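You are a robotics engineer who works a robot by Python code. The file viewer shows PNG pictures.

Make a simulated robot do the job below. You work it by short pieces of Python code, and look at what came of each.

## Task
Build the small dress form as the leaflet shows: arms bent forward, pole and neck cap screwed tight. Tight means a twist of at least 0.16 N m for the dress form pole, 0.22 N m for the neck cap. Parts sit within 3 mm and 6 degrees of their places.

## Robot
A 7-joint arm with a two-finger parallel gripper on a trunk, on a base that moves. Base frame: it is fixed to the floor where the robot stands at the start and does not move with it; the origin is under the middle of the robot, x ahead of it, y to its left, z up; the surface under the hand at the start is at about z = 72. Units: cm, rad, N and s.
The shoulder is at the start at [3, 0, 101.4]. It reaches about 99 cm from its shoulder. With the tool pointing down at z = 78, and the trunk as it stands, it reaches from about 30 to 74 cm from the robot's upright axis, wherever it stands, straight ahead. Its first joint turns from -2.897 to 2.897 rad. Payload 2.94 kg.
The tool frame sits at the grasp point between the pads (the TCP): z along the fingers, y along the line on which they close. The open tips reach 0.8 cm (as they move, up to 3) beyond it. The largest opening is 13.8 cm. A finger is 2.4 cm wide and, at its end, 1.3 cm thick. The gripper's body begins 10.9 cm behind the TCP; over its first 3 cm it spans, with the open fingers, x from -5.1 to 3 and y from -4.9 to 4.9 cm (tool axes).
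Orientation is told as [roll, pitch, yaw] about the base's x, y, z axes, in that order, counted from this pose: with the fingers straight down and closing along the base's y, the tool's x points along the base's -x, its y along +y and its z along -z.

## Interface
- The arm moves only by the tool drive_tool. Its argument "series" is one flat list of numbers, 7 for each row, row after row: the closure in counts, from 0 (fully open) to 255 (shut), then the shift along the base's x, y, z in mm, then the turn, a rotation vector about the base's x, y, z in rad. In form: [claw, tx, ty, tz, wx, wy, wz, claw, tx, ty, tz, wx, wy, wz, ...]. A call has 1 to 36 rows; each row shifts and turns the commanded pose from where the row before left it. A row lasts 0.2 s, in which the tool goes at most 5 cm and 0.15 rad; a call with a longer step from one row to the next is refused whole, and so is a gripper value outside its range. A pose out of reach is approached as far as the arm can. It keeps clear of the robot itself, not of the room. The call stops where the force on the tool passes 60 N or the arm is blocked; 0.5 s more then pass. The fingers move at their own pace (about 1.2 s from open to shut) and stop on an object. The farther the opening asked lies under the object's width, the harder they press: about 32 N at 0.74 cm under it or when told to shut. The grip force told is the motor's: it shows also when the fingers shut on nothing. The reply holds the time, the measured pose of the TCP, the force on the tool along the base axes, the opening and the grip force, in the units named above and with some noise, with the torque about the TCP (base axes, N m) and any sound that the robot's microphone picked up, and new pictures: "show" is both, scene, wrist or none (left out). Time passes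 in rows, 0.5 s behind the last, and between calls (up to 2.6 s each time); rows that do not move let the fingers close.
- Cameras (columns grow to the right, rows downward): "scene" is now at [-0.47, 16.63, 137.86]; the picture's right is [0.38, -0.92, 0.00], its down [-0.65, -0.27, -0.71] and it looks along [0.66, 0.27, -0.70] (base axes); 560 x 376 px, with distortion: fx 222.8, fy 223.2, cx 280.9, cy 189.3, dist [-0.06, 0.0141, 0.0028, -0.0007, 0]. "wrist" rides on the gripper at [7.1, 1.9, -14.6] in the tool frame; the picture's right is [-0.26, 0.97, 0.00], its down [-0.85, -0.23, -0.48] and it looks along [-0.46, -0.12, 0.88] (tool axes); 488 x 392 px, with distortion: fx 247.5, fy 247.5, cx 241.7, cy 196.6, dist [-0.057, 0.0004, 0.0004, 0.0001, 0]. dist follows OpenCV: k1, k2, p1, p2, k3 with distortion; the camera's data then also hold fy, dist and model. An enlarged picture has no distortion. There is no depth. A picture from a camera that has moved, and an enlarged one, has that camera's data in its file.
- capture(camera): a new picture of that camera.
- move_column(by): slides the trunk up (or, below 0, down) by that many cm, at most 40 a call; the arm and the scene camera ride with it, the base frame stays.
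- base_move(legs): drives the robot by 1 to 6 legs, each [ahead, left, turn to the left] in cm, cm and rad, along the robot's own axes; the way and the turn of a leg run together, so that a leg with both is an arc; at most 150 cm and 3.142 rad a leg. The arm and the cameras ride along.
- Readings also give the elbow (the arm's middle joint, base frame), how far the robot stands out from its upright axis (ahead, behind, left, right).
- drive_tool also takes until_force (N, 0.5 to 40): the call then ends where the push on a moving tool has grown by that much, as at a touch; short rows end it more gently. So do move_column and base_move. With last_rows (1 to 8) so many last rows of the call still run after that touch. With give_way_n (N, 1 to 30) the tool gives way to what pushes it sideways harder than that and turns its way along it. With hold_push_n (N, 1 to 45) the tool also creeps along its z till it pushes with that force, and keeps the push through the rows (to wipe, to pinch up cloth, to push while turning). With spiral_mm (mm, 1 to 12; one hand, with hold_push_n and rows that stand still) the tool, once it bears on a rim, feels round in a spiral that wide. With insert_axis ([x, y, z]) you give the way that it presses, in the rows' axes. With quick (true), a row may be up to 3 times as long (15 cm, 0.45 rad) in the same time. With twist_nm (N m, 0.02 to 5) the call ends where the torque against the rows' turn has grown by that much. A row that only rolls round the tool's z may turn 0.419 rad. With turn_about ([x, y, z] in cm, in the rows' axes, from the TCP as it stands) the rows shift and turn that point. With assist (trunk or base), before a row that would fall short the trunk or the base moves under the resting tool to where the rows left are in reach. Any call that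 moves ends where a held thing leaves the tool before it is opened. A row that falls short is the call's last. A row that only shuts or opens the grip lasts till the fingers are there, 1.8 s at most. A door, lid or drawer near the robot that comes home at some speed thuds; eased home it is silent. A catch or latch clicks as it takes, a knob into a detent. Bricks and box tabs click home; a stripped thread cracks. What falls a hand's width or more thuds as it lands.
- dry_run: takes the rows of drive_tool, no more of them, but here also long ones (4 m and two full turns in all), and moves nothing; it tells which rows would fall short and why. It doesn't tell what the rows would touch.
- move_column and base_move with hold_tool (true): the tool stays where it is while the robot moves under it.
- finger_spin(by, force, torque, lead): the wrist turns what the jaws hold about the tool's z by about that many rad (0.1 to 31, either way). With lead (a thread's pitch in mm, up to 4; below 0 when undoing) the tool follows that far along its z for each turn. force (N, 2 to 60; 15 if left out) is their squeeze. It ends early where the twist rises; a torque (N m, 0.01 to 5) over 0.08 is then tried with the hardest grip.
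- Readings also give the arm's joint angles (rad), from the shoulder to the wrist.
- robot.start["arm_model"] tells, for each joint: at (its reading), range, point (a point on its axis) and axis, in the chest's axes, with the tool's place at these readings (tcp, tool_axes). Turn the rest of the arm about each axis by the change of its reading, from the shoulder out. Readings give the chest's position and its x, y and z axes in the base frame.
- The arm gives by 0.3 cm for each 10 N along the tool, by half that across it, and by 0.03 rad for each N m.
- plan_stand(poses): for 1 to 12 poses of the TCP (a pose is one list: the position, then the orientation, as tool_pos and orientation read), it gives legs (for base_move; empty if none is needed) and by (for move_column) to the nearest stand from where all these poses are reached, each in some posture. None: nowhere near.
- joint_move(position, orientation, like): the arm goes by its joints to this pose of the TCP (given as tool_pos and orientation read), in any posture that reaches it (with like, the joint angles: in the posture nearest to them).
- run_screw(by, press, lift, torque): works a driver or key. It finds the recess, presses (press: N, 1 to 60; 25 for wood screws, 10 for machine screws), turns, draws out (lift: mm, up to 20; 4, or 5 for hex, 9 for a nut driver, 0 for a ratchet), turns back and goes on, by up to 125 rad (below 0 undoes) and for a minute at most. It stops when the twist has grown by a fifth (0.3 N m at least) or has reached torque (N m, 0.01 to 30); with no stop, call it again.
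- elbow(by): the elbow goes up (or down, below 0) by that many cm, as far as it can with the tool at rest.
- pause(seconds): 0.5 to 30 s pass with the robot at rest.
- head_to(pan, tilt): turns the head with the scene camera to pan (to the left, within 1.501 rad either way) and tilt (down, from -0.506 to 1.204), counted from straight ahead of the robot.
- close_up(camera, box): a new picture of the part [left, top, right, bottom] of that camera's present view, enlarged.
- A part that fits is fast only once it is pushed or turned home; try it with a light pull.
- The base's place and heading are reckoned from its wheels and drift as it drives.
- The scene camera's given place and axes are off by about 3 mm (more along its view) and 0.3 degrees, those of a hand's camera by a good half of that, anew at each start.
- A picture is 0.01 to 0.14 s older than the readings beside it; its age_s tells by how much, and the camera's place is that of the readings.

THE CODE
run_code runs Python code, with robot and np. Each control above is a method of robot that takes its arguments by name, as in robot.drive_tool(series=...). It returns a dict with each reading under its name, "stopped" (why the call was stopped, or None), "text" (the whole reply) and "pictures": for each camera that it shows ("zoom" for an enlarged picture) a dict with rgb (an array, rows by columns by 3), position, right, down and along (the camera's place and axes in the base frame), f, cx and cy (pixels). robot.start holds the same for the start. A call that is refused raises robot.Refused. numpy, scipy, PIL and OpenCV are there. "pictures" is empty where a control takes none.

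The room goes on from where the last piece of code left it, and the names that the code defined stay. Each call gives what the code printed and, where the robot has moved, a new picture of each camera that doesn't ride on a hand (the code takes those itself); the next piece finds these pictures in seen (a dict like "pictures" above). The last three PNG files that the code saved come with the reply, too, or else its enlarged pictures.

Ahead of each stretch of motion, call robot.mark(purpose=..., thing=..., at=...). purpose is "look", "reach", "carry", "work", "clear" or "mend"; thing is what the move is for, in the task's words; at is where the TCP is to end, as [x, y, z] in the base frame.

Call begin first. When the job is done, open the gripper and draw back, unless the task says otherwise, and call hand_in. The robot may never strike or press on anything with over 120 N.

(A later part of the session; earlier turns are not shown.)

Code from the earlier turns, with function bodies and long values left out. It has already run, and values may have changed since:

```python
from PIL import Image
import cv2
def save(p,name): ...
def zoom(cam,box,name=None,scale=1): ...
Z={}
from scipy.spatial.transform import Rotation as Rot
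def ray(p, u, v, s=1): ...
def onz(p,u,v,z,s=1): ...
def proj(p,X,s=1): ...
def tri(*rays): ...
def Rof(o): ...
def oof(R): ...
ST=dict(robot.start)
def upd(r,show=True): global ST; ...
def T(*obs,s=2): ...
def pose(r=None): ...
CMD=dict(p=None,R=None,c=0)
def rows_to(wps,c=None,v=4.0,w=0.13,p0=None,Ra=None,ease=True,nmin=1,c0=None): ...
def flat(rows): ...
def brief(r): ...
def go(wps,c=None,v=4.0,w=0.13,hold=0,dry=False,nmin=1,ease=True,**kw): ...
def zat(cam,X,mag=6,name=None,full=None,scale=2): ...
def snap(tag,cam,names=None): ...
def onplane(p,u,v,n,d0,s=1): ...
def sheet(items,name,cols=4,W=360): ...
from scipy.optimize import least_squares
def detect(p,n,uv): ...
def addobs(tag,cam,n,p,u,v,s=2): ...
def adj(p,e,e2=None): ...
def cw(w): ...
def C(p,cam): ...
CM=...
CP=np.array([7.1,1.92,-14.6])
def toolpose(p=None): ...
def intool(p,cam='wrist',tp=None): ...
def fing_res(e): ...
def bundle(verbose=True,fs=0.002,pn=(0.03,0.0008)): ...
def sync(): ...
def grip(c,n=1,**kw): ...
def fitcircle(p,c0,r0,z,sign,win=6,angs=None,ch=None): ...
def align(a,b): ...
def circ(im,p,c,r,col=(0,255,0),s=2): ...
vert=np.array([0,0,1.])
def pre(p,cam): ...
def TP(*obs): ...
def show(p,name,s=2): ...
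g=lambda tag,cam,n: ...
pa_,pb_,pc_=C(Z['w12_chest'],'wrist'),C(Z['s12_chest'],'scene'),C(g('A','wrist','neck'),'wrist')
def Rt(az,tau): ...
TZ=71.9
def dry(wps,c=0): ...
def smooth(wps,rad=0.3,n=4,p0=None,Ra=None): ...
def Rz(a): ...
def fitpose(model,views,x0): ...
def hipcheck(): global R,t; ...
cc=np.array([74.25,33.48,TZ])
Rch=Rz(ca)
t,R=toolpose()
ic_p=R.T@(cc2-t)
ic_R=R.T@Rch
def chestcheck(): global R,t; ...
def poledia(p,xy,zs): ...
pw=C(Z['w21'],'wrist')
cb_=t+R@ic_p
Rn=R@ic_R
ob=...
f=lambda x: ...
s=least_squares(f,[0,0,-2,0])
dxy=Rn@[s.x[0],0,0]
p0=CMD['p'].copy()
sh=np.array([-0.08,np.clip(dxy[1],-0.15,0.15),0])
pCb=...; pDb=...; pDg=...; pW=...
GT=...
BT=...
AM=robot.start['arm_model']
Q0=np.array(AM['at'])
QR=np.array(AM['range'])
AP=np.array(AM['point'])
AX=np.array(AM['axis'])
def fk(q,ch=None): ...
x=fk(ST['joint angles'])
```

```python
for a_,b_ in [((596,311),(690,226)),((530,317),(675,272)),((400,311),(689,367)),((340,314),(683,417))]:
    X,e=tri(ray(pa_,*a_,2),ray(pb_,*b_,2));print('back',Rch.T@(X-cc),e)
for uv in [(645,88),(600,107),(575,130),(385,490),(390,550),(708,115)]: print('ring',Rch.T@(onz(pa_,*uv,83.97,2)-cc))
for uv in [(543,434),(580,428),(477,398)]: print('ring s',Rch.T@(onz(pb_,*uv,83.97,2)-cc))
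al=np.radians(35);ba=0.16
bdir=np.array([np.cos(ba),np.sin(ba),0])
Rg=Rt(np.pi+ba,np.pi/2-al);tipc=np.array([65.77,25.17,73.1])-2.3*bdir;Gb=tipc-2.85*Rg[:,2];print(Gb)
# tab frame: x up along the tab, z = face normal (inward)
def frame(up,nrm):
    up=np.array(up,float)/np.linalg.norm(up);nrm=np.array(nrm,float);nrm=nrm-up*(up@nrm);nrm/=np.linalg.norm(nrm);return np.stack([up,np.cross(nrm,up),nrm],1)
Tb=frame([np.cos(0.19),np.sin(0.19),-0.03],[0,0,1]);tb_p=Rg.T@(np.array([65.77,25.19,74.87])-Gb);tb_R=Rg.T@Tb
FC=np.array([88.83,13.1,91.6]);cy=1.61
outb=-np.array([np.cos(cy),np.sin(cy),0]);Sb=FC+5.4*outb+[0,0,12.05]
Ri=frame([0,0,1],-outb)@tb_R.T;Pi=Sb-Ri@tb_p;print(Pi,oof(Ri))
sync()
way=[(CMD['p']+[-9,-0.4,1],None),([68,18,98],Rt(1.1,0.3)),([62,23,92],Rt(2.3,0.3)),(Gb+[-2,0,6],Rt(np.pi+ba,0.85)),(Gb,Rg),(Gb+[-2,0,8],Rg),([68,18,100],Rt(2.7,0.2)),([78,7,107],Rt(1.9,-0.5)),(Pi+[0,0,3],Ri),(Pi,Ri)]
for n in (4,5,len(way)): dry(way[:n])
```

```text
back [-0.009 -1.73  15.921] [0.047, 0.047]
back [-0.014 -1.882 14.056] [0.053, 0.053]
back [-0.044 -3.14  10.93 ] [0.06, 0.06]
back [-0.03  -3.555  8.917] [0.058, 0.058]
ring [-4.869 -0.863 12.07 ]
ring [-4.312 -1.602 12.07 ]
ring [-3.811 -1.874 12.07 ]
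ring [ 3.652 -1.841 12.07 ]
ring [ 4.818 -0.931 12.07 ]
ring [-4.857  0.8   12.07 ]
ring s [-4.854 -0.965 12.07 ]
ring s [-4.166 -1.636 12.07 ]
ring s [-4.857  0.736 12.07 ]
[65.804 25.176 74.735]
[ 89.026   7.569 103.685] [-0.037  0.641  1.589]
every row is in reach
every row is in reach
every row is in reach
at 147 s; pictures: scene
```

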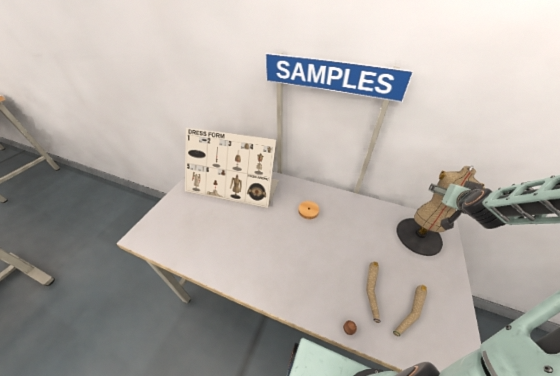

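```python
def boxpts(x0,x1,y0,y1,z0,z1,n=5):
    return np.array(np.meshgrid(np.linspace(x0,x1,n),np.linspace(y0,y1,n),np.linspace(z0,z1,n))).reshape(3,-1).T
def handpts(w):
    ext=0.8+2.2*(1-(w/13.83)**2)
    cam=boxpts(-1.75,1.75,-1.75,1.75,-3.5,0,3)@CM.T+CP
    a=np.linspace(0,2*np.pi,16,endpoint=False)
    cyl=np.concatenate([np.c_[r_*np.cos(a),r_*np.sin(a),np.full(16,z)] for z,r_ in [(-19,4.5),(-22,5),(-25,6),(-27.2,6),(-30,5.5),(-32,3.5)]])
    return np.concatenate([boxpts(-5.1,3,-4.9,4.9,-17,-10.9),cam,cyl,boxpts(-1.3,1.3,w/2,w/2+1.5,ext-7,ext,4),boxpts(-1.3,1.3,-w/2-1.5,-w/2,ext-7,ext,4)])
def formpts():
    a=np.linspace(0,2*np.pi,40,endpoint=False);out=[]
    zs=[74.6,80.9,81,84.5,91.6,98.3,103.6,105.8,107.5,107.6,109];A_=[2,2,5.9,6.1,4.1,5.1,6,1.9,1.7,.4,.4];B_=[2,2,4.3,4.5,2.9,4.6,2.7,1.9,1.7,.4,.4]
    for z in np.arange(74.6,109.1,0.7):
        out.append(np.c_[np.interp(z,zs,A_)*np.cos(a),np.interp(z,zs,B_)*np.sin(a),np.full(40,z)]@Rz(cy).T+[FC[0],FC[1],0])
    for r_ in (5,7,8.9): out.append(np.c_[FC[0]+r_*np.cos(a),FC[1]+r_*np.sin(a),np.full(40,72.9)])
    return np.concatenate(out)
from scipy.spatial import cKDTree
OBST=[formpts()]
def clear(wps,w,extra=None,skip=0):
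    tree=cKDTree(np.concatenate(OBST));hp=handpts(w) if extra is None else extra
    rows,_,_=rows_to(wps,v=2,w=0.07,ease=False);p,R=CMD['p'].copy(),CMD['R'].copy();out=[]
    for r_ in rows:
        p=p+np.array(r_[1:4])/10;R=Rot.from_rotvec(r_[4:]).as_matrix()@R;X=hp@R.T+p
        out.append([tree.query(X)[0].min(),X[:,2].min()-TZ])
    out=np.array(out);print('form',out[::max(1,len(out)//25),0].round(1),'min',out[skip:,0].min().round(2),'table min',out[:,1].min().round(2))
al=np.radians(32)
Rg=Rt(np.pi+ba,np.pi/2-al);tipc=np.array([65.77,25.17,73.15])-2.15*bdir;Gb=tipc-2.85*Rg[:,2]
way=[(CMD['p']+[-9,-0.4,1],None),([68,18,96],Rt(1.1,0.3)),([62,23,88],Rt(2.5,0.3)),(Gb+[-1,0,4.5],Rt(np.pi+ba,0.95)),(Gb,Rg)]
clear(smooth(way,0.45),12)
dry(smooth(way,0.45,3))
```

```text
form [ 1.   2.6  4.1  4.7  5.2  5.4  5.7  6.2  7.   8.   9.   9.9 10.7 11.1 11.9 12.9 13.6 13.7 12.3 10.2  8.1  6.9  5.5  3.2  1.4  1.7  3.6  5. ] min 1.03 table min 0.95
every row is in reach
at 147 s; pictures: scene
```

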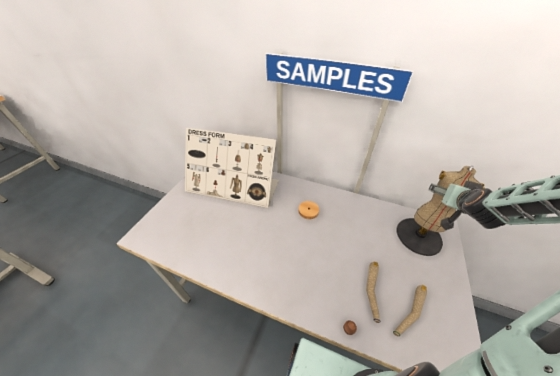

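```python
back_=(CMD['p']+[-9,-0.4,1],None)
w2=[([68,19,94],Rt(1.4,0.2)),([62,25.5,85],Rt(np.pi+ba,0.4)),(Gb+[-0.8,-0.1,3.5],Rt(np.pi+ba,0.96))]
full=[back_]+smooth(w2,0.4,3,p0=back_[0],Ra=CMD['R'])
clear(full+[(Gb,Rg)],12,skip=3)
rows,_,_=rows_to(full+[(Gb,Rg)],v=4.8,w=0.148,ease=False);d=robot.dry_run(series=flat(rows[:36]))['text'];print(len(rows),d)
if 'every row' in d and len(rows)<=36:
    robot.mark(purpose='clear',thing='chest',at=list(back_[0]))
    r=grip(cw(13.3))
    r=go([back_],v=3,ease=False)
    Z['w23']=zoom('wrist',[90,40,400,290],'c.png',2)
    robot.mark(purpose='reach',thing='left arm (blue band)',at=list(Gb))
    r=go(full[1:],c=cw(5.5),v=4.8,w=0.148)
    t,R=toolpose();print(t,oof(R),r['elbow'])
    Z['w24']=zat('wrist',[65,25,74],2.5,'a.png')
    Z['s24']=zat('scene',[70,24,76],3,'b.png')
```

```text
form [ 1.   2.7  5.   4.8  4.6  4.6  4.5  4.6  5.   5.7  6.7  7.6  8.5  9.   9.5 10.4 11.4 11.9 12.  10.3  8.7  7.4  6.7  6.9  7.3  7.9  8.   6.   4.9  5.1  3.4] min 3.39 table min 0.95
29 every row is in reach
stopped: None | pos [88.19, 13.19, 97.38] ori [-0.002, -0.961, 0.044] F [0.2, -0.2, -0.4] T [0.02, -0.01, 0.01] w 13.24 gf 0.0 
  q [0.742, 0.628, 0.513, 2.03, 0.082, -0.394, -0.412] chest [19.98, 17.29, 112.53] t 147.9
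  >> mean force: [0.04, -0.18, 0.04]
  >> joints allow a turn about the tool's z of: [5.411, -5.236]
stopped: None | pos [79.3, 12.56, 98.69] ori [-0.002, -0.962, 0.043] F [0.4, 0.4, 0.1] T [-0.03, 0.01, -0.03] w 13.24 gf 0.0 
  q [0.915, 0.459, 0.613, 2.323, -0.038, -0.499, -0.297] chest [19.99, 17.29, 112.53] t 149.2
  >> joints allow a turn about the tool's z of: [5.236, -5.061]
stopped: None | pos [65.04, 25.02, 78.02] ori [-0.004, -0.971, -2.982] F [-0.6, 0.3, -0.5] T [0.0, -0.01, 0.02] w 5.47 gf 0.1 
  q [0.38, 1.66, 1.038, 0.819, -0.873, 2.023, -2.723] chest [19.98, 17.31, 112.48] t 155.2
  >> joints allow a turn about the tool's z of: [6.283, -0.175]
[65.002 25.185 77.983] [-0.002 -0.969 -2.983] [58.53, 13.71, 107.3]
at 155 s; pictures: scene, c.png, a.png, b.png
```

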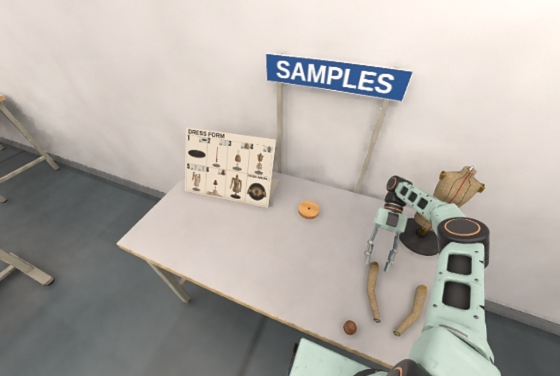

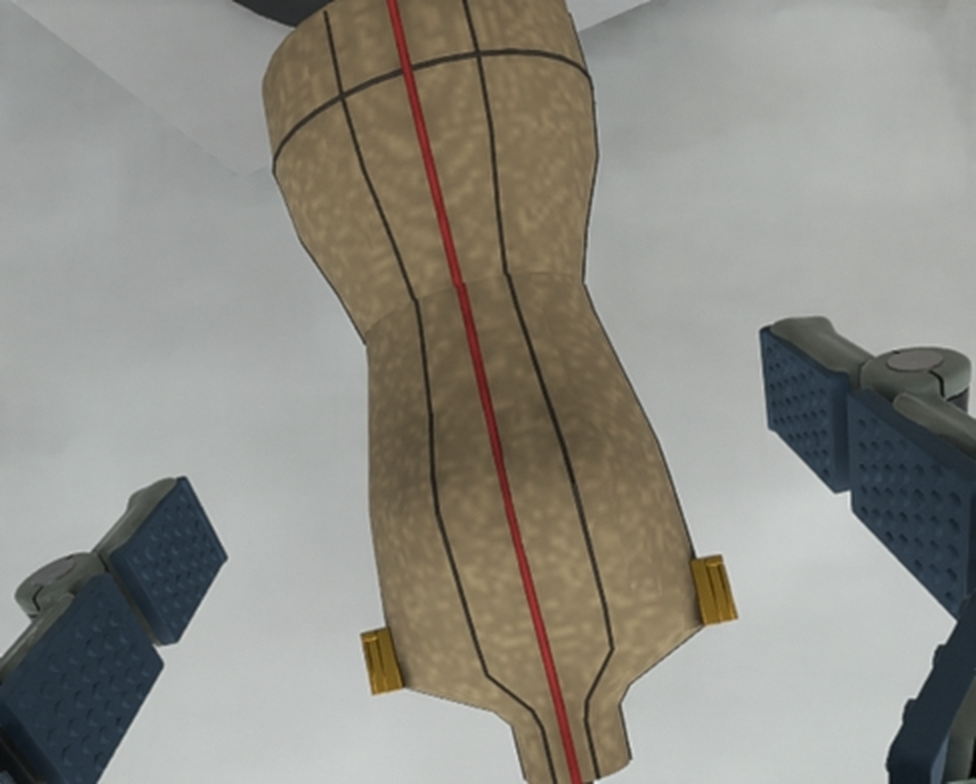

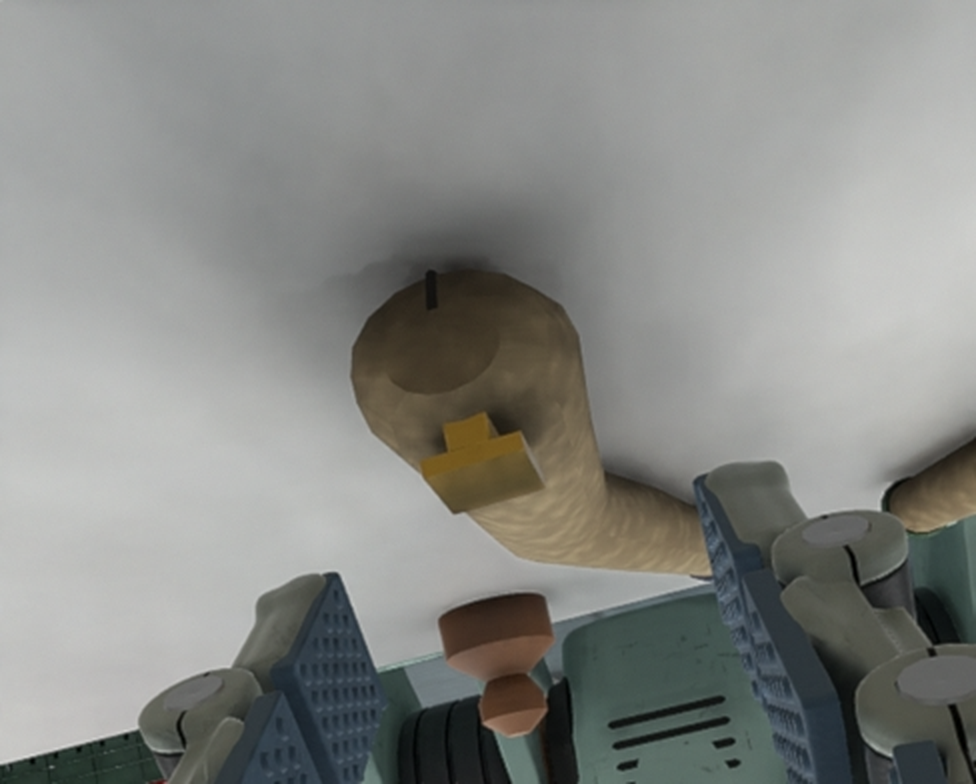

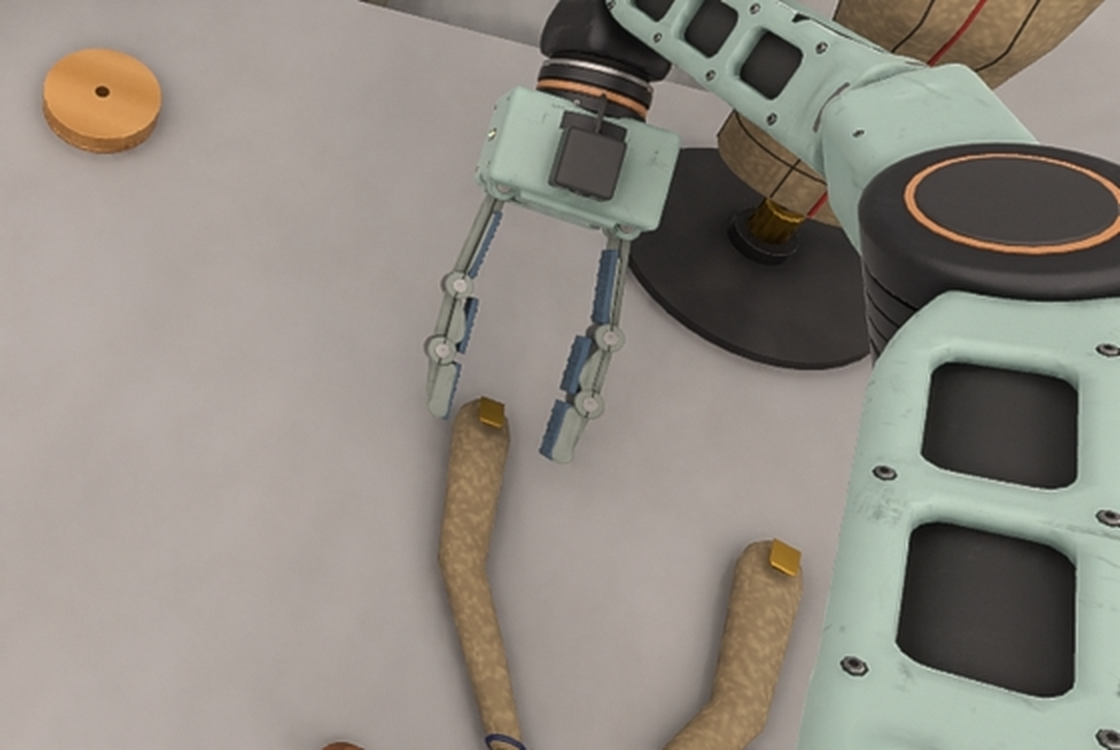

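```python
pw=C(Z['w24'],'wrist')
cs=[tri(ray(pDb,*a_,3),ray(pCb,*b_,3),ray(pw,*c_,2)) for a_,b_,c_ in [((628,569),(664,695),(525,447)),((663,678),(785,672),(423,478)),((764,500),(567,517),(545,486)),((799,613),(690,492),(451,513))]]
for c_ in cs: print(c_)
s0=np.array([65.77,25.19,0])@bdir
for n,uv,ds in [('t1',(525,447),0),('t2',(423,478),0),('t1in',(520,431),0),('t2in',(421,461),0),('b1',(545,486),-1.55),('b2',(451,513),-1.55),('neck',(443,425),0),('neck',(484,412),0),('topc',(443,350),0.4),('L',(351,370),-1.35),('R',(579,338),-1.35),('under',(445,270),-1.35)]:
    X=onplane(pw,*uv,bdir,s0+ds,2);print(n,X,(X-[65.77,25.19,0])@np.cross(vert,bdir))
def ik(p,R,q0,ch=None,wq=0.02):
    f=lambda q:(lambda x:np.r_[x[0]-p,30*Rot.from_matrix(x[1]@R.T).as_rotvec(),wq*(q-q0)])(fk(q,ch))
    s=least_squares(f,np.clip(q0,QR[:,0]+1e-3,QR[:,1]-1e-3),bounds=(QR[:,0],QR[:,1]+[0,0,0,0,0,.02,0]));return s.x,s.fun[:6]
off=fk(ST['joint angles'])[0]-t;print(off)
for a_ in (32,34,36):
  for dz in (4,0,-4,-8):
    Rg_=Rt(np.pi+ba,np.pi/2-np.radians(a_));print(a_,dz,*ik(tipc-2.85*Rg_[:,2]+off,Rg_,np.array(ST['joint angles']),(np.array(ST['chest position'])+[0,0,dz],np.array(ST['chest axes']).T)))
sync();dry([(Gb,Rg)])
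```

```text
(array([65.903, 24.572, 75.016]), [0.158, 0.069, 0.121])
(array([65.662, 25.943, 75.063]), [0.16, 0.071, 0.124])
(array([64.428, 24.284, 75.119]), [0.184, 0.077, 0.143])
(array([64.183, 25.666, 75.166]), [0.171, 0.086, 0.134])
t1 [65.858 24.644 75.103] -0.5535207993654722
t2 [65.635 26.028 75.15 ] 0.8484961591904031
t1in [65.855 24.661 74.877] -0.5361187974993686
t2in [65.638 26.006 74.919] 0.8267469614956262
b1 [64.33  24.384 75.191] -0.5663443803674012
b2 [64.105 25.776 75.222] 0.8437036034946677
neck [65.7   25.622 74.524] 0.4379970508847265
neck [65.791 25.062 74.5  ] -0.1298336737718119
topc [66.139 25.417 73.71 ] 0.16560897217763512
L [64.15  26.756 72.823] 1.8044930481411903
R [64.68  23.472 73.288] -1.5224039360249835
under [64.416 25.109 71.747] 0.1360060523080258
[-0.004 -0.105  0.085]
32 4 [ 0.14   1.811  0.647  0.373 -0.611  2.027 -3.002] [-0.644 -0.068  0.211  0.044 -0.592 -0.058]
32 0 [ 0.14   1.698  0.495  0.483 -0.445  2.027 -3.002] [-0.095 -0.009  0.02   0.006 -0.09  -0.01 ]
32 -4 [ 0.21   1.596  0.617  0.644 -0.519  2.027 -2.921] [-0. -0.  0.  0. -0. -0.]
32 -8 [ 0.235  1.49   0.603  0.756 -0.47   2.027 -2.894] [-0. -0. -0.  0. -0. -0.]
34 4 [ 0.143  1.818  0.702  0.356 -0.667  2.027 -3.002] [-0.117 -0.013  0.039  0.008 -0.107 -0.01 ]
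34 0 [ 0.26   1.72   0.892  0.592 -0.801  2.027 -2.867] [-0. -0.  0.  0. -0. -0.]
34 -4 [ 0.312  1.622  0.896  0.734 -0.753  2.027 -2.804] [-0. -0. -0.  0. -0. -0.]
34 -8 [ 0.331  1.518  0.848  0.827 -0.662  2.027 -2.782] [-0. -0. -0.  0. -0. -0.]
36 4 [ 0.248  1.812  0.995  0.512 -0.939  2.    -2.888] [-0. -0.  0.  0. -0. -0.]
36 0 [ 0.328  1.718  1.019  0.697 -0.911  2.002 -2.793] [-0. -0.  0.  0. -0. -0.]
36 -4 [ 0.378  1.64   1.044  0.813 -0.878  2.021 -2.729] [-0.  0. -0. -0. -0. -0.]
36 -8 [ 0.398  1.544  1.008  0.892 -0.789  2.027 -2.703] [-0.  0. -0.  0. -0. -0.]
every row is in reach
at 155 s; pictures: scene
```

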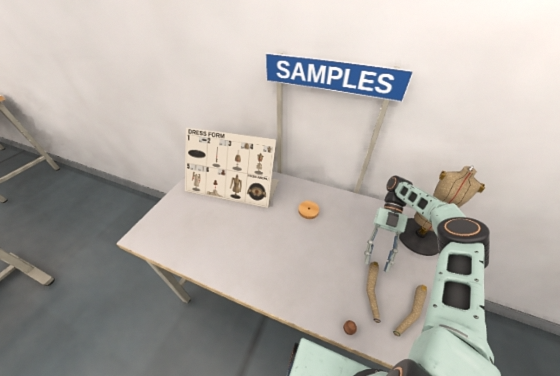

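```python
al=np.radians(33.5);Rg=Rt(np.pi+ba,np.pi/2-al)
tipc=np.array([65.75,25.33,73.28])-2.1*bdir;Gb=tipc-2.85*Rg[:,2]
r=go([(Gb,Rg)],c=cw(4.6),v=1.0,until_force=4)
t,R=toolpose();print(t,oof(R),Gb,oof(Rg),r['elbow'])
Z['w25']=zat('wrist',[65,25,74],2.5,'a.png')
Z['s25']=zat('scene',[65,25,74],8,'b.png')
```

```text
stopped: None | pos [66.0, 25.29, 74.97] ori [-0.005, -0.978, -2.975] F [0.1, 0.7, -2.0] T [0.0, 0.03, 0.0] w 4.62 gf 0.1 
  q [0.234, 1.693, 0.787, 0.59, -0.703, 2.007, -2.896] chest [19.99, 17.3, 112.52] t 157.1
  >> joints allow a turn about the tool's z of: [6.283, 0.0]
[66.013 25.331 74.942] [-0.002 -0.975 -2.975] [66.023 25.374 74.853] [ 0.    -0.986 -2.982] [58.52, 18.48, 105.62]
at 157 s; pictures: scene, a.png, b.png
```

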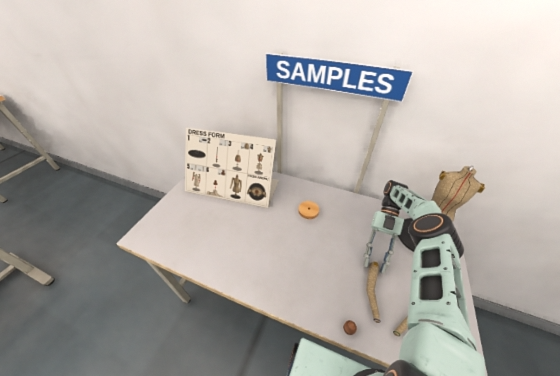

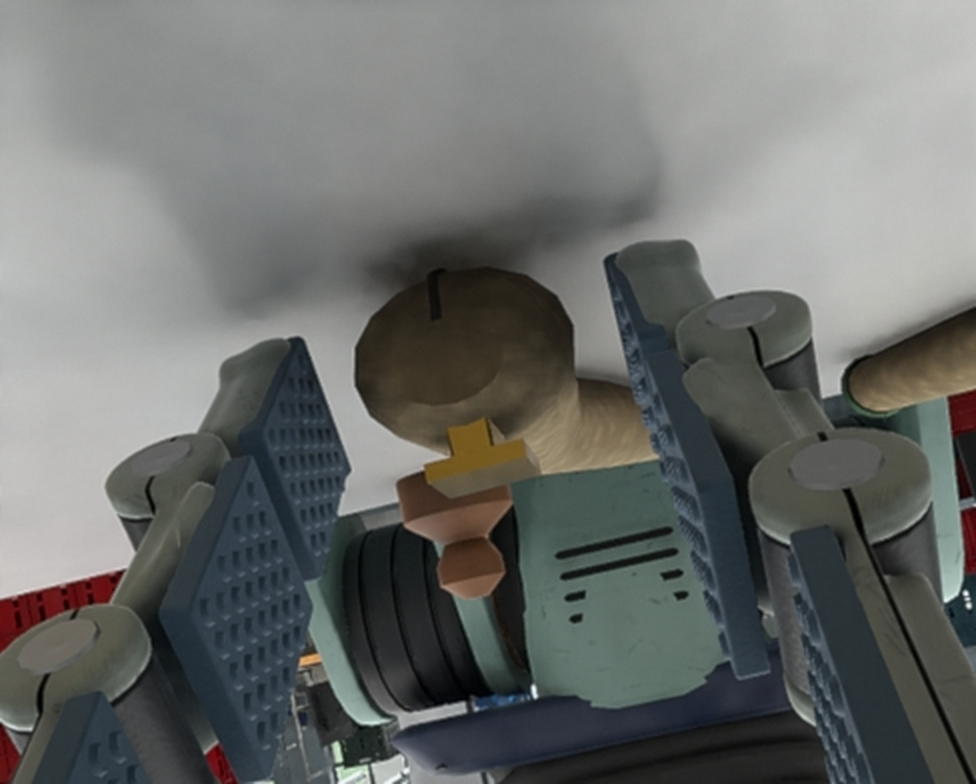

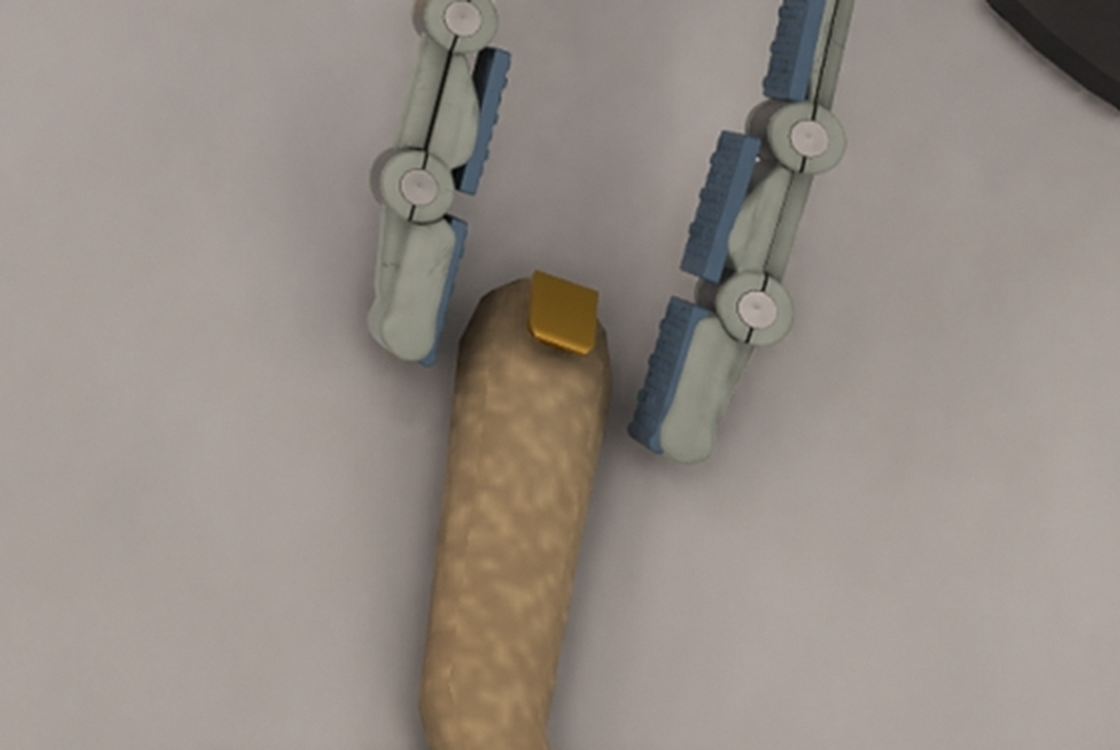

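```python
qw=intool(Z['w25']);qs=intool(Z['s25'],'scene')
print('pad corners wrist',onplane(qw,302,338,[0,1,0],-2.31,2),onplane(qw,351,469,[0,1,0],-2.31,2))
print('pad corner tri',tri(ray(qw,604,259,2),ray(qs,629,430,2)))
for n,a_,b_ in [('t1',(527,453),(599,291)),('t2',(426,481),(534,270)),('L',(355,365),(458,350)),('R',(574,330),(610,385))]:
    print(n,tri(ray(qw,*a_,2),ray(qs,*b_,2)))
print(R.T@(np.array([64.42,25.11,73.15])-t))
```

```text
pad corners wrist [ 1.208 -2.31   2.777] [-1.132 -2.31   2.858]
pad corner tri (array([1.164, 2.375, 2.893]), [0.046, 0.046])
t1 (array([-0.234,  0.738,  0.114]), [0.023, 0.023])
t2 (array([-0.311, -0.695,  0.169]), [0.017, 0.017])
L (array([ 0.676, -1.607,  2.523]), [0.016, 0.016])
R (array([0.544, 1.668, 2.053]), [0.005, 0.005])
[ 0.582 -0.041  2.336]
at 157 s; pictures: none, as the robot has not moved
```

```python
r=grip(cw(2.2),2)
t,R=toolpose();print(t,oof(R))
Z['w26']=zat('wrist',[65,25,74],3.5,'a.png')
Z['s26']=zat('scene',[65,25,74],8,'b.png')
```

```text
stopped: None | pos [66.0, 25.29, 74.97] ori [-0.005, -0.978, -2.975] F [0.6, 0.0, -0.3] T [-0.01, 0.0, 0.01] w 3.35 gf 30.9 
  q [0.234, 1.695, 0.787, 0.59, -0.703, 2.007, -2.896] chest [19.98, 17.3, 112.53] t 158.0
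  >> mean force: [-0.01, -0.02, 0.23]
  >> joints allow a turn about the tool's z of: [6.283, 0.0]
[66.013 25.324 74.949] [-0.002 -0.975 -2.975]
at 158 s; pictures: scene, a.png, b.png
```

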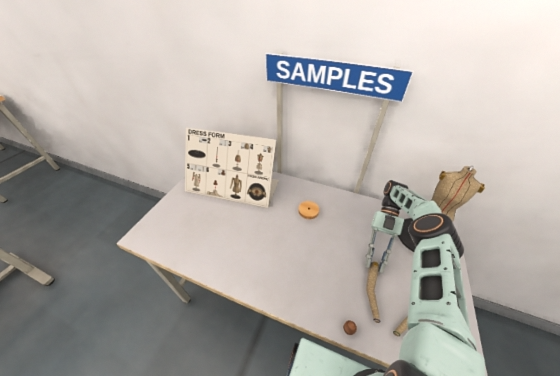

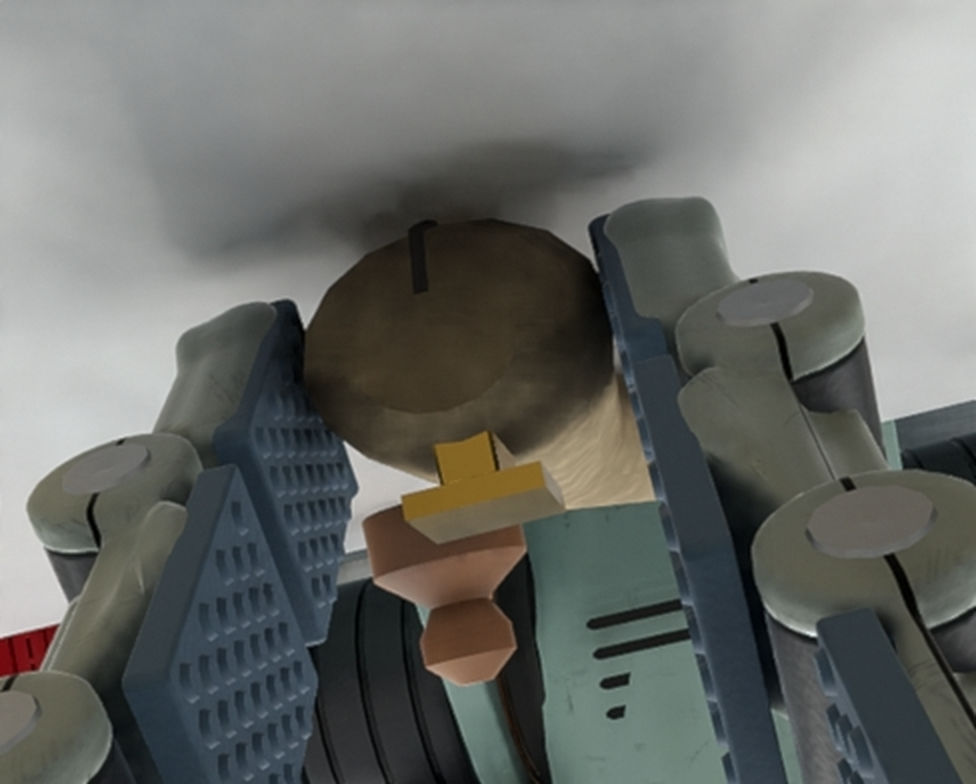

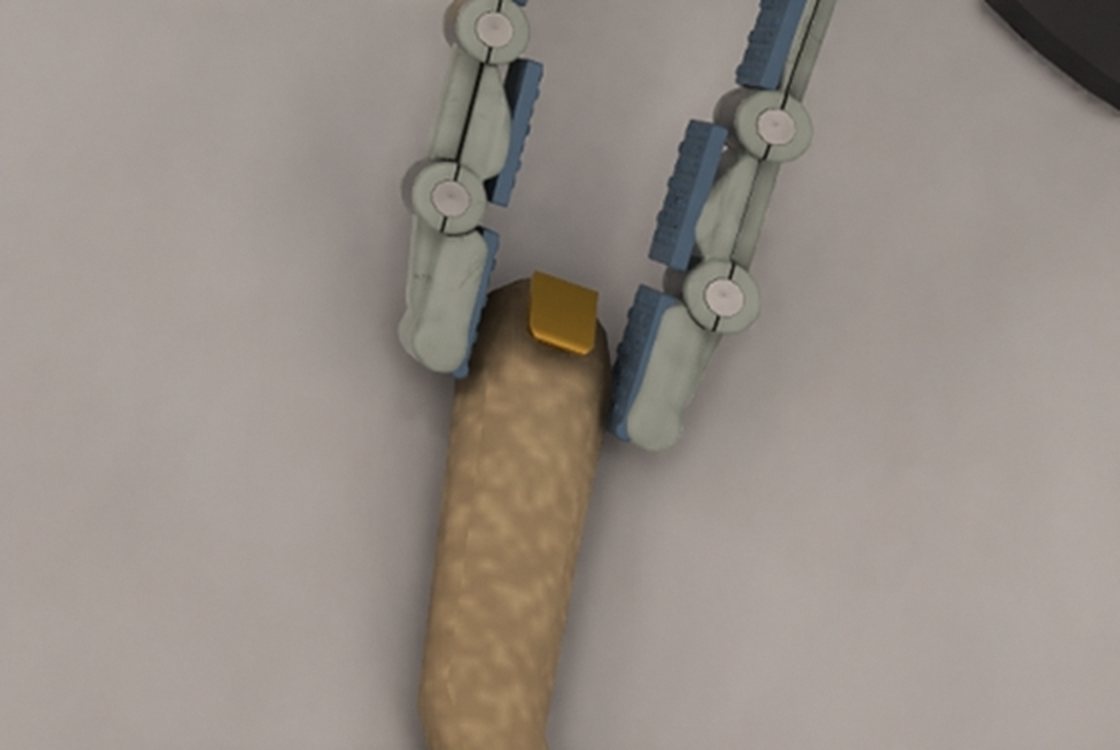

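```python
qw=intool(Z['w26']);qs=intool(Z['s26'],'scene')
# tab model: x up (0 at top edge), y across, z inward (0 at face)
TM=dict(t1=[0,-0.7,0],t2=[0,0.7,0],t1i=[0,-0.7,-0.24],t2i=[0,0.7,-0.24],b1=[-1.55,-0.7,0],b2=[-1.55,0.7,0])
def fit6(model,views,p0,Rm,prior=None):
    def f(x):
        Rx=Rot.from_rotvec(x[3:]).as_matrix()@Rm
        e=np.concatenate([(proj(p,np.array([Rx@model[k]+p0+x[:3] for k in o]),s)-np.array(list(o.values()))).ravel() for p,o,s in views])
        return e if prior is None else np.r_[e,x/prior]
    s=least_squares(f,np.zeros(6));sd=np.sqrt(np.diag(np.linalg.pinv(s.jac.T@s.jac)))
    print('fit',s.x,'sd',sd,'res',np.abs(s.fun).mean().round(2))
    return p0+s.x[:3],Rot.from_rotvec(s.x[3:]).as_matrix()@Rm
tb_p,tb_R=fit6(TM,[(qw,dict(t1=(546,484),t2=(406,520),t1i=(541,462),t2i=(402,496),b1=(565,510),b2=(437,543)),2),(qs,dict(t1=(598,292),t2=(534,271),b1=(594,347),b2=(530,326)),2)],np.array([-0.27,0,0.14]),R.T@Tb)
print(tb_p,(R@tb_R).T)
def seg(a,b,r_,n=8):
    a,b=np.array(a,float),np.array(b,float);d=np.concatenate([np.eye(3),-np.eye(3)])*r_
    return np.concatenate([a+(b-a)*s+d for s in np.linspace(0,1,n)])
armb=(np.concatenate([seg([64.4,25.1,73.15],[56.4,23.6,72.9],1.3),seg([56.4,23.6,72.9],[47.8,18.7,73.0],1.1)])-t)@R
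Ri=frame([0,0,1],-outb)@tb_R.T;Pi=Sb-Ri@tb_p;print(Pi,oof(Ri))
sync()
way=smooth([(t+[-3,0,7],Rt(np.pi+ba,0.9)),([62,22,99],Rt(3.0,0.1)),([76,6,108],Rt(1.9,-0.5)),(Pi+[0,0,3.5]+1.0*outb,Ri)],0.4,3)
clear(way,3.4);clear(way,3.4,armb)
rows,_,_=rows_to(way,v=4.0,w=0.12);d=robot.dry_run(series=flat(rows[:36]))['text'];print(len(rows),d)
```

```text
fit [-0.031  0.003 -0.013  0.014 -0.041  0.001] sd [0.007 0.005 0.011 0.006 0.006 0.005] res 1.0
[-0.301  0.003  0.127] [[ 0.982  0.177 -0.07 ]
 [-0.177  0.984  0.007]
 [ 0.071  0.005  0.997]]
[ 89.046   7.546 103.936] [-0.017  0.666  1.594]
form [ 5.4  5.4  5.1  4.4  4.3  5.2  6.3  6.7  6.9  7.8  8.8  9.8 10.9 12.3 12.7 13.4 14.3 15.  15.3 15.6 15.4 14.3 13.2 12.3 11.4 10.7 10.   9.5  9.   8.6  7.9
  7.2  6.4  4.9  3.6  2.3  1.6  1.7  2.1] min 1.61 table min 2.12
form [17.9 18.9 19.8 20.6 21.4 22.1 22.7 23.2 23.4 23.5 23.6 23.3 22.7 22.2 21.3 20.5 19.7 18.8 17.8 16.9 16.  15.3 14.5 13.9 13.3 12.7 12.  11.2 10.5  9.8  8.9
  8.1  7.4  6.3  5.4  4.3  3.2  2.   1.5] min 1.48 table min 1.31
24 every row is in reach
at 158 s; pictures: scene
```

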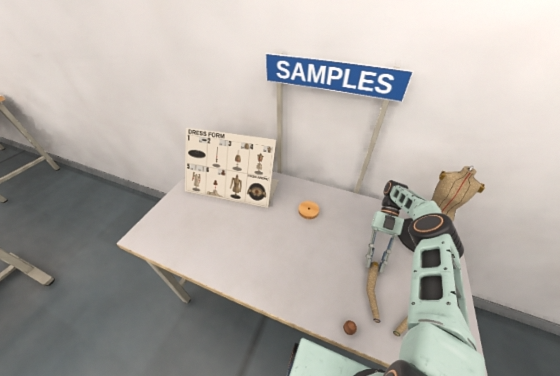

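```python
way=smooth([(t+[-3,0,7],Rt(np.pi+ba,0.9)),([63,21,99],Rt(2.9,0.05)),([84,0,109],Rt(1.7,-0.6)),(Pi+[0,0,3.3]+0.8*outb,Ri)],0.4,3)
clear(way,3.4);clear(way,3.4,armb)
rows,_,_=rows_to(way,v=4.0,w=0.12);d=robot.dry_run(series=flat(rows[:36]))['text'];print(len(rows),d)
def armcheck(S,tp_,tR,wm=3.5):
    global t,R
    t,R=toolpose();print(t,oof(R),'tab',t+R@tp_,'up',(R@tR)[:,0],'n',(R@tR)[:,2])
    Z['wa']=zat('wrist',t+R@tp_+[0,0,-1],wm,'a.png')
    Z['sa']=zat('scene',S+[0,0,0.5],8,'b.png')
if 'every row' in d:
    robot.mark(purpose='carry',thing='left arm (blue band)',at=list(Pi))
    r=go(way,v=4.0,w=0.12,hold=3)
    armcheck(Sb,tb_p,tb_R)
    Z['sb']=zat('scene',FC+[0,0,6],3.5,'c.png')
```

```text
form [ 5.4  5.4  5.   4.3  4.   4.8  5.6  6.1  6.1  6.8  7.9  8.6  9.4 10.6 11.6 11.9 12.6 13.3 13.9 14.  13.3 11.9 10.7  9.6  8.6  7.9  7.3  6.8  6.4  6.   5.6
  5.3  5.   5.1  5.5  5.2  4.3  2.9  1.9] min 1.86 table min 2.13
form [17.9 18.9 19.8 20.5 21.1 21.7 22.2 22.6 22.8 22.8 22.8 22.6 22.1 21.4 20.7 19.6 18.6 17.5 16.5 15.3 14.2 13.2 12.3 11.5 10.6  9.8  9.2  8.5  8.   7.6  7.4
  7.4  7.3  7.2  7.2  6.2  4.7  2.9  1.3] min 1.26 table min 1.31
24 every row is in reach
stopped: None | pos [89.32, 6.61, 107.26] ori [-0.017, 0.66, 1.595] F [-0.5, -0.4, 0.9] T [0.02, 0.01, 0.0] w 3.35 gf 31.6 
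  q [0.307, 0.962, 0.517, 0.834, -1.066, 1.581, -1.3] chest [19.9, 17.22, 112.55] t 163.5
  >> mean force: [0.01, -0.08, -0.15]
  >> joints allow a turn about the tool's z of: [4.363, -1.745]
[ 89.239   6.65  107.172] [-0.016  0.661  1.595] tab [ 89.234   6.809 106.887] up [ 0.001 -0.005  1.   ] n [-0.039  0.999  0.005]
at 164 s; pictures: scene, a.png, b.png, c.png
```

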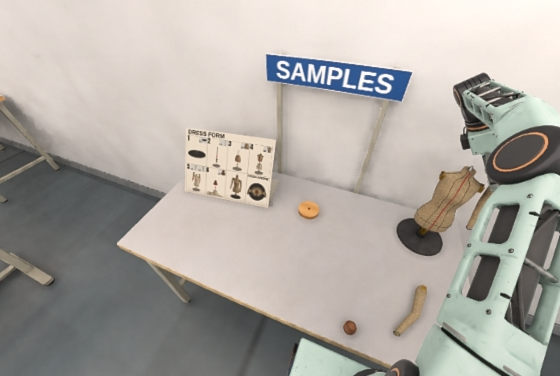

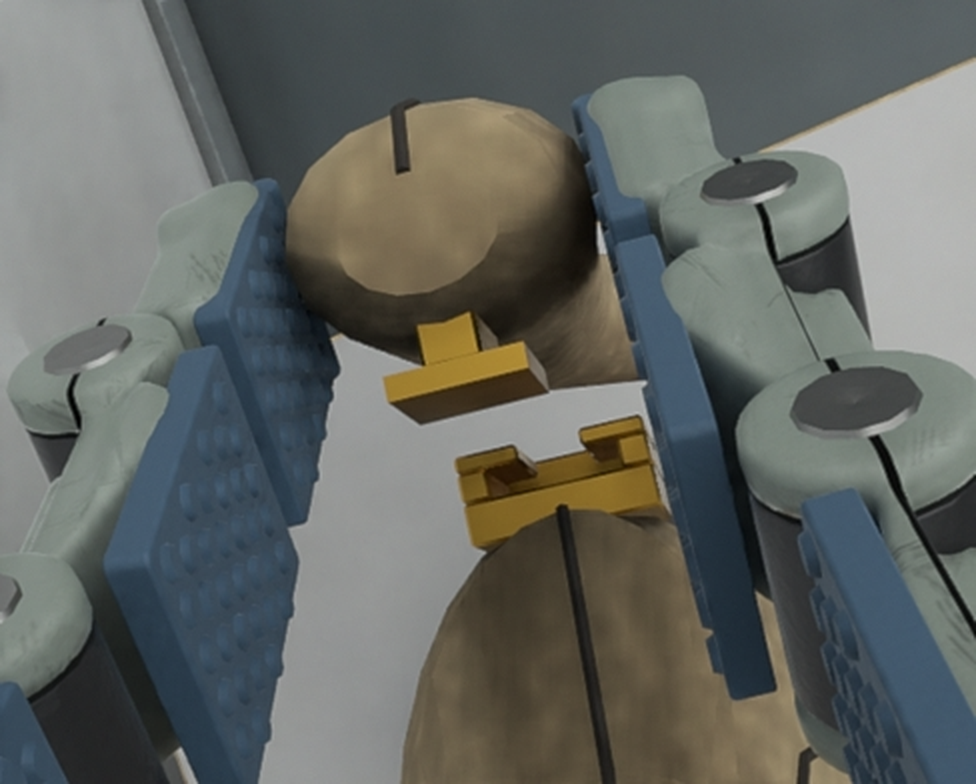

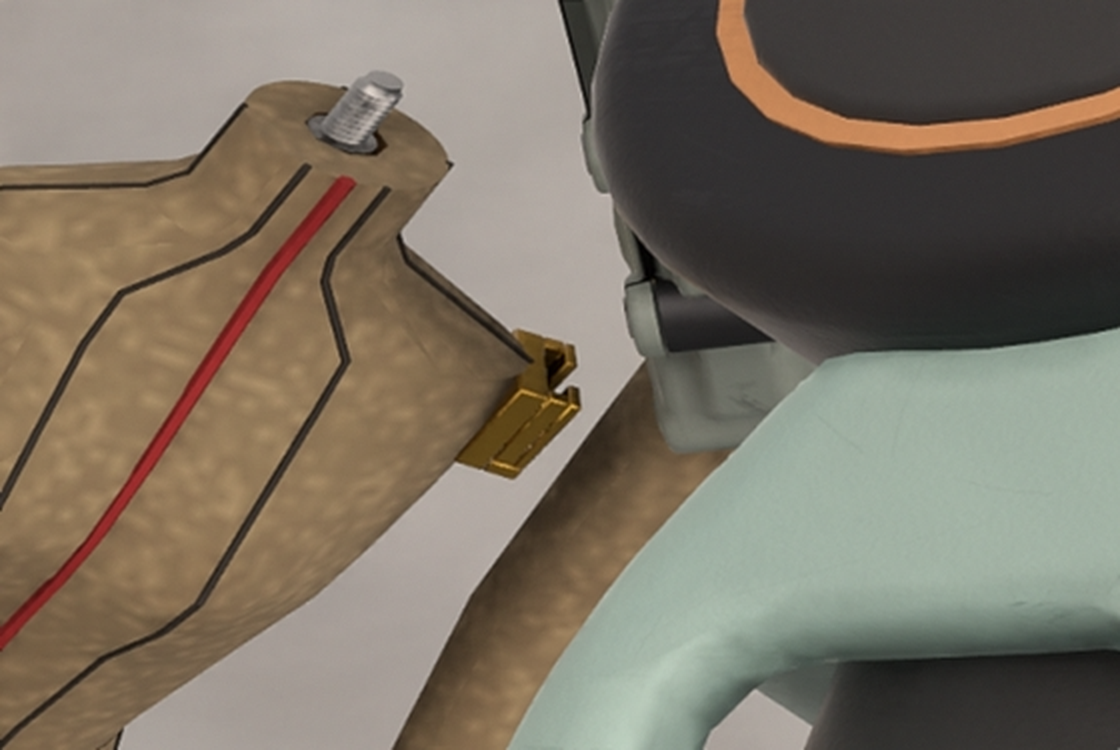

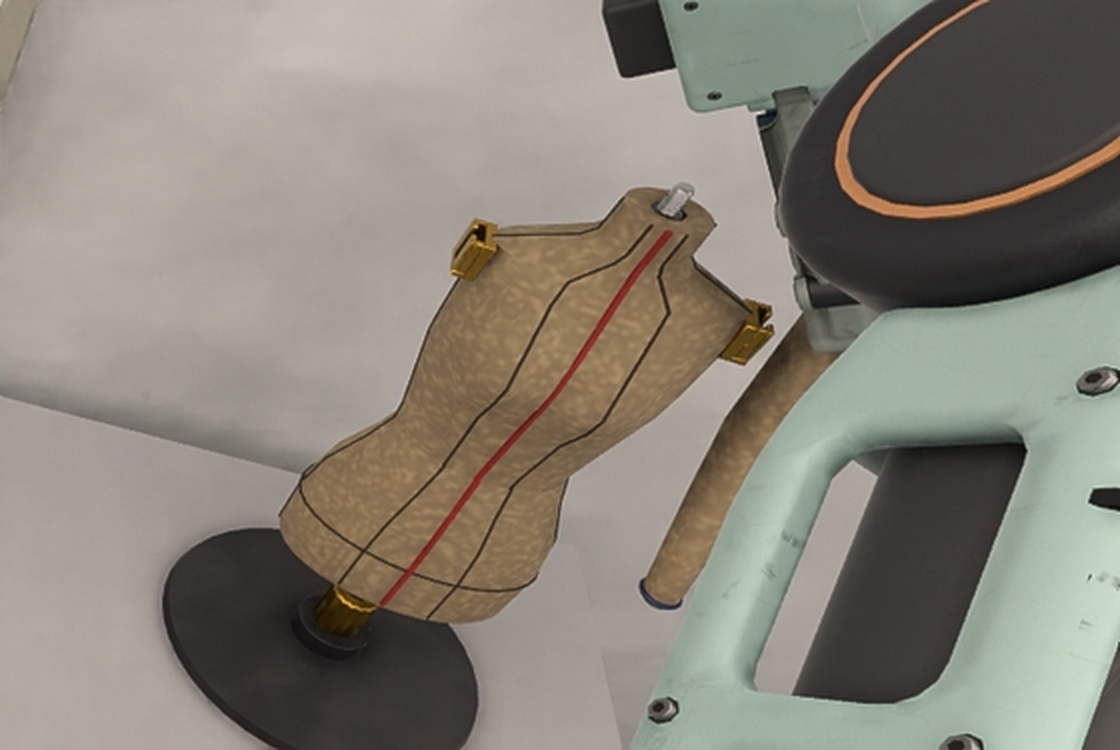

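```python
pw=C(Z['wa'],'wrist');ps=C(Z['sa'],'scene')
print('tab pred',proj(intool(Z['wa']),[tb_p+tb_R@TM[k] for k in TM],2))
print('seam end',tri(ray(pw,562,509,2),ray(ps,531,360,2)))
print('far outer',tri(ray(pw,456,459,2),ray(ps,574,346,2)),'near outer',tri(ray(pw,640,416,2),ray(ps,579,389,2)))
Z['wz']=zat('wrist',onz(pw,525,435,104,2),8,'a.png')
```

```text
tab pred [[530.034 365.906]
 [388.248 401.315]
 [524.49  341.678]
 [383.151 377.276]
 [550.63  391.971]
 [420.576 424.114]]
seam end (array([ 88.796,   7.861, 103.851]), [0.023, 0.023])
far outer (array([ 89.878,   7.074, 103.79 ]), [0.03, 0.03]) near outer (array([ 87.761,   7.158, 104.193]), [0.116, 0.116])
at 164 s; pictures: a.png
```

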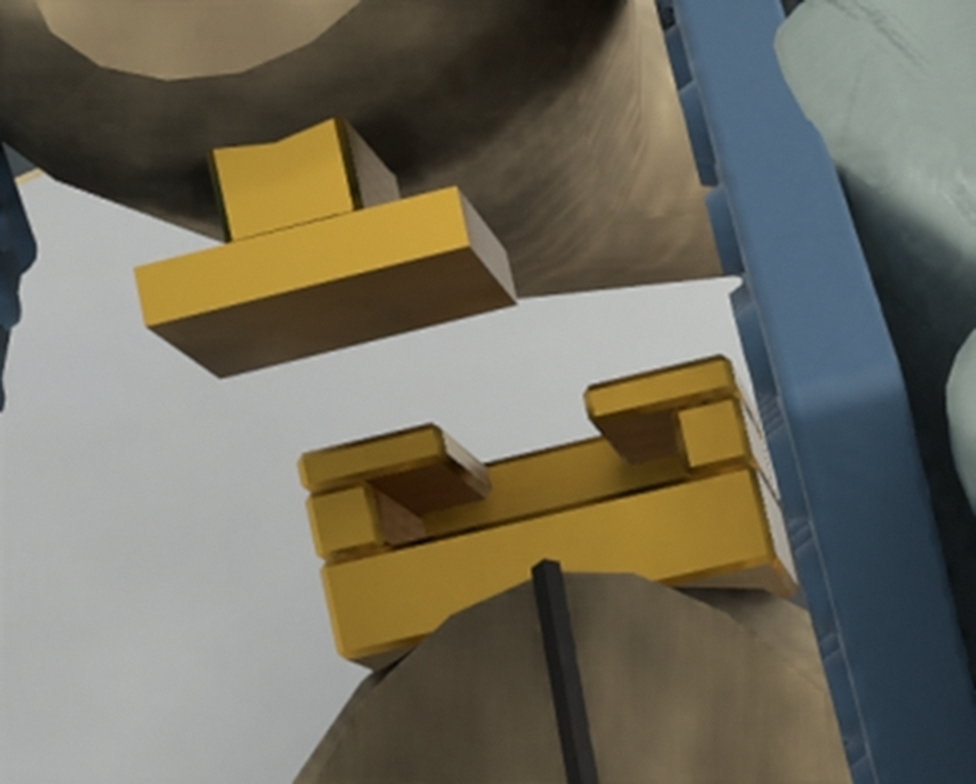

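```python
def slotframe(p,pts,z):
    P_={k:onz(p,*uv,z,2) for k,uv in pts.items()}
    w_=(P_['o2']-P_['o1'])+(P_['i2']-P_['i1'] if 'i1' in P_ and 'i2' in P_ else 0);w_/=np.linalg.norm(w_);n_=np.cross(vert,w_)
    if n_@(FC-P_['o1'])<0:n_=-n_
    c_=np.mean([P_[k] for k in('c1','c2','c3','c4')],0)
    print({k:(round(float((v-c_)@w_),3),round(float((v-c_)@n_),3)) for k,v in P_.items()})
    print('cavity centre',c_,'n',n_);return c_,n_
pz=C(Z['wz'],'wrist')
c_,n_=slotframe(pz,dict(o1=(297,454),o2=(729,351),i1=(340,662),i2=(779,561),c1=(371,483),c2=(387,547),c3=(676,410),c4=(692,477),l1=(445,463),l2=(591,427)),103.8)
TM['t1i'][2]=TM['t2i'][2]=-0.25
tb_p,tb_R=fit6(TM,[(intool(Z['wz']),dict(t1=(470,246),t2=(146,327),t1i=(457,186),t2i=(135,269),b1=(517,303),b2=(220,378)),2)],tb_p,tb_R,prior=np.array([.05,.05,.03,.02,.02,.02]))
print(t+R@tb_p,(R@tb_R).T)
print('stem',np.linalg.norm(onz(pz,223,242,106.9,2)-onz(pz,362,209,106.9,2)))
print('floor',tri(ray(pz,489,466,2),(onz(pz,440,422,103.8,2),vert)))
```

```text
{'o1': (-1.094, -0.387), 'o2': (1.073, -0.387), 'i1': (-1.1, 0.656), 'i2': (1.076, 0.657), 'c1': (-0.766, -0.163), 'c2': (-0.756, 0.161), 'c3': (0.76, -0.167), 'c4': (0.762, 0.168), 'l1': (-0.391, -0.175), 'l2': (0.342, -0.181)}
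cavity centre [ 88.784   7.379 103.8  ] n [-0.034  0.999 -0.   ]
fit [-0.03  -0.011  0.037  0.002  0.004 -0.002] sd [0.011 0.004 0.023 0.003 0.003 0.002] res 0.56
[ 89.246   6.81  106.84 ] [[ 0.    -0.001  1.   ]
 [ 0.999  0.042 -0.   ]
 [-0.042  0.999  0.001]]
stem 0.5961362714630649
floor (array([ 89.169,   7.017, 101.95 ]), [0.003, 0.003])
at 164 s; pictures: none, as the robot has not moved
```

```python
def rect(p,c,n,half=2.0,res=0.01):
    w_=np.cross(n,vert);a=np.arange(-half,half+1e-9,res);U,V=np.meshgrid(a,a)
    uv=proj(p,(c+U[...,None]*w_+V[...,None]*n).reshape(-1,3)).reshape(len(a),len(a),2).astype(np.float32)
    return cv2.remap(p['rgb'],uv[...,0],uv[...,1],cv2.INTER_CUBIC)
REF=rect(pw,c_,n_)
def track(p,c,n,ref,name='c.png',tp_=None,tR=None):
    cur=rect(p,c,n);tm=ref[220:300,80:320]
    m=cv2.matchTemplate(cur,tm,cv2.TM_CCOEFF_NORMED);j,i=np.unravel_index(m.argmax(),m.shape)
    c2=c+(i-80)*0.01*np.cross(n,vert)+(j-220)*0.01*n
    im=rect(p,c2,n,2.0,0.005);w_=np.cross(n,vert)
    cv2.rectangle(im,(400-152,400-33),(400+152,400+33),(0,255,0),1)
    t,R=toolpose();Rw=R@tR;b=t+R@tp_+Rw@[-1.7,0,-0.125];e=b-c2
    pts=np.array([[(e+Rw@[0,y,z])@w_,(e+Rw@[0,y,z])@n] for y,z in[(-.7,-.125),(.7,-.125),(.7,.125),(-.7,.125)]])*200+400
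    cv2.polylines(im,[pts.round().astype(np.int32)],True,(255,0,0),1);Image.fromarray(im).save(name)
    print('match',m.max().round(2),'slot',c2,'tab bottom - slot: across %.3f inward %.3f up %.3f'%(e@w_,e@n,e[2]),'yaw',np.cross(n,Rw[:,2])[2].round(3))
    return c2,e
sync();b=t+R@(tb_p+tb_R@[-1.7,0,-0.125]);d_=c_+[0,0,0.55]-b;print(d_)
r=go([(t+d_*[0.85,0.88,1],None)],v=0.5)
armcheck(Sb,tb_p,tb_R,5)
c2,e=track(C(Z['wa'],'wrist'),c_,n_,REF,tp_=tb_p,tR=tb_R)
```

```text
[-0.467  0.692 -0.79 ]
stopped: None | pos [88.68, 7.18, 106.72] ori [-0.017, 0.66, 1.595] F [0.1, -0.9, -0.5] T [0.04, -0.02, 0.04] w 3.35 gf 31.9 
  q [0.309, 0.946, 0.517, 0.885, -1.059, 1.567, -1.265] chest [19.89, 17.22, 112.55] t 164.7
  >> joints allow a turn about the tool's z of: [4.363, -1.745]
[ 88.721   7.392 106.566] [-0.016  0.659  1.594] tab [ 88.728   7.553 106.234] up [ 0.    -0.003  1.   ] n [-0.042  0.999  0.003]
match 0.83 slot [ 88.769   7.519 103.8  ] tab bottom - slot: across -0.039 inward -0.084 up 0.734 yaw 0.008
at 165 s; pictures: scene, a.png, b.png, c.png
```

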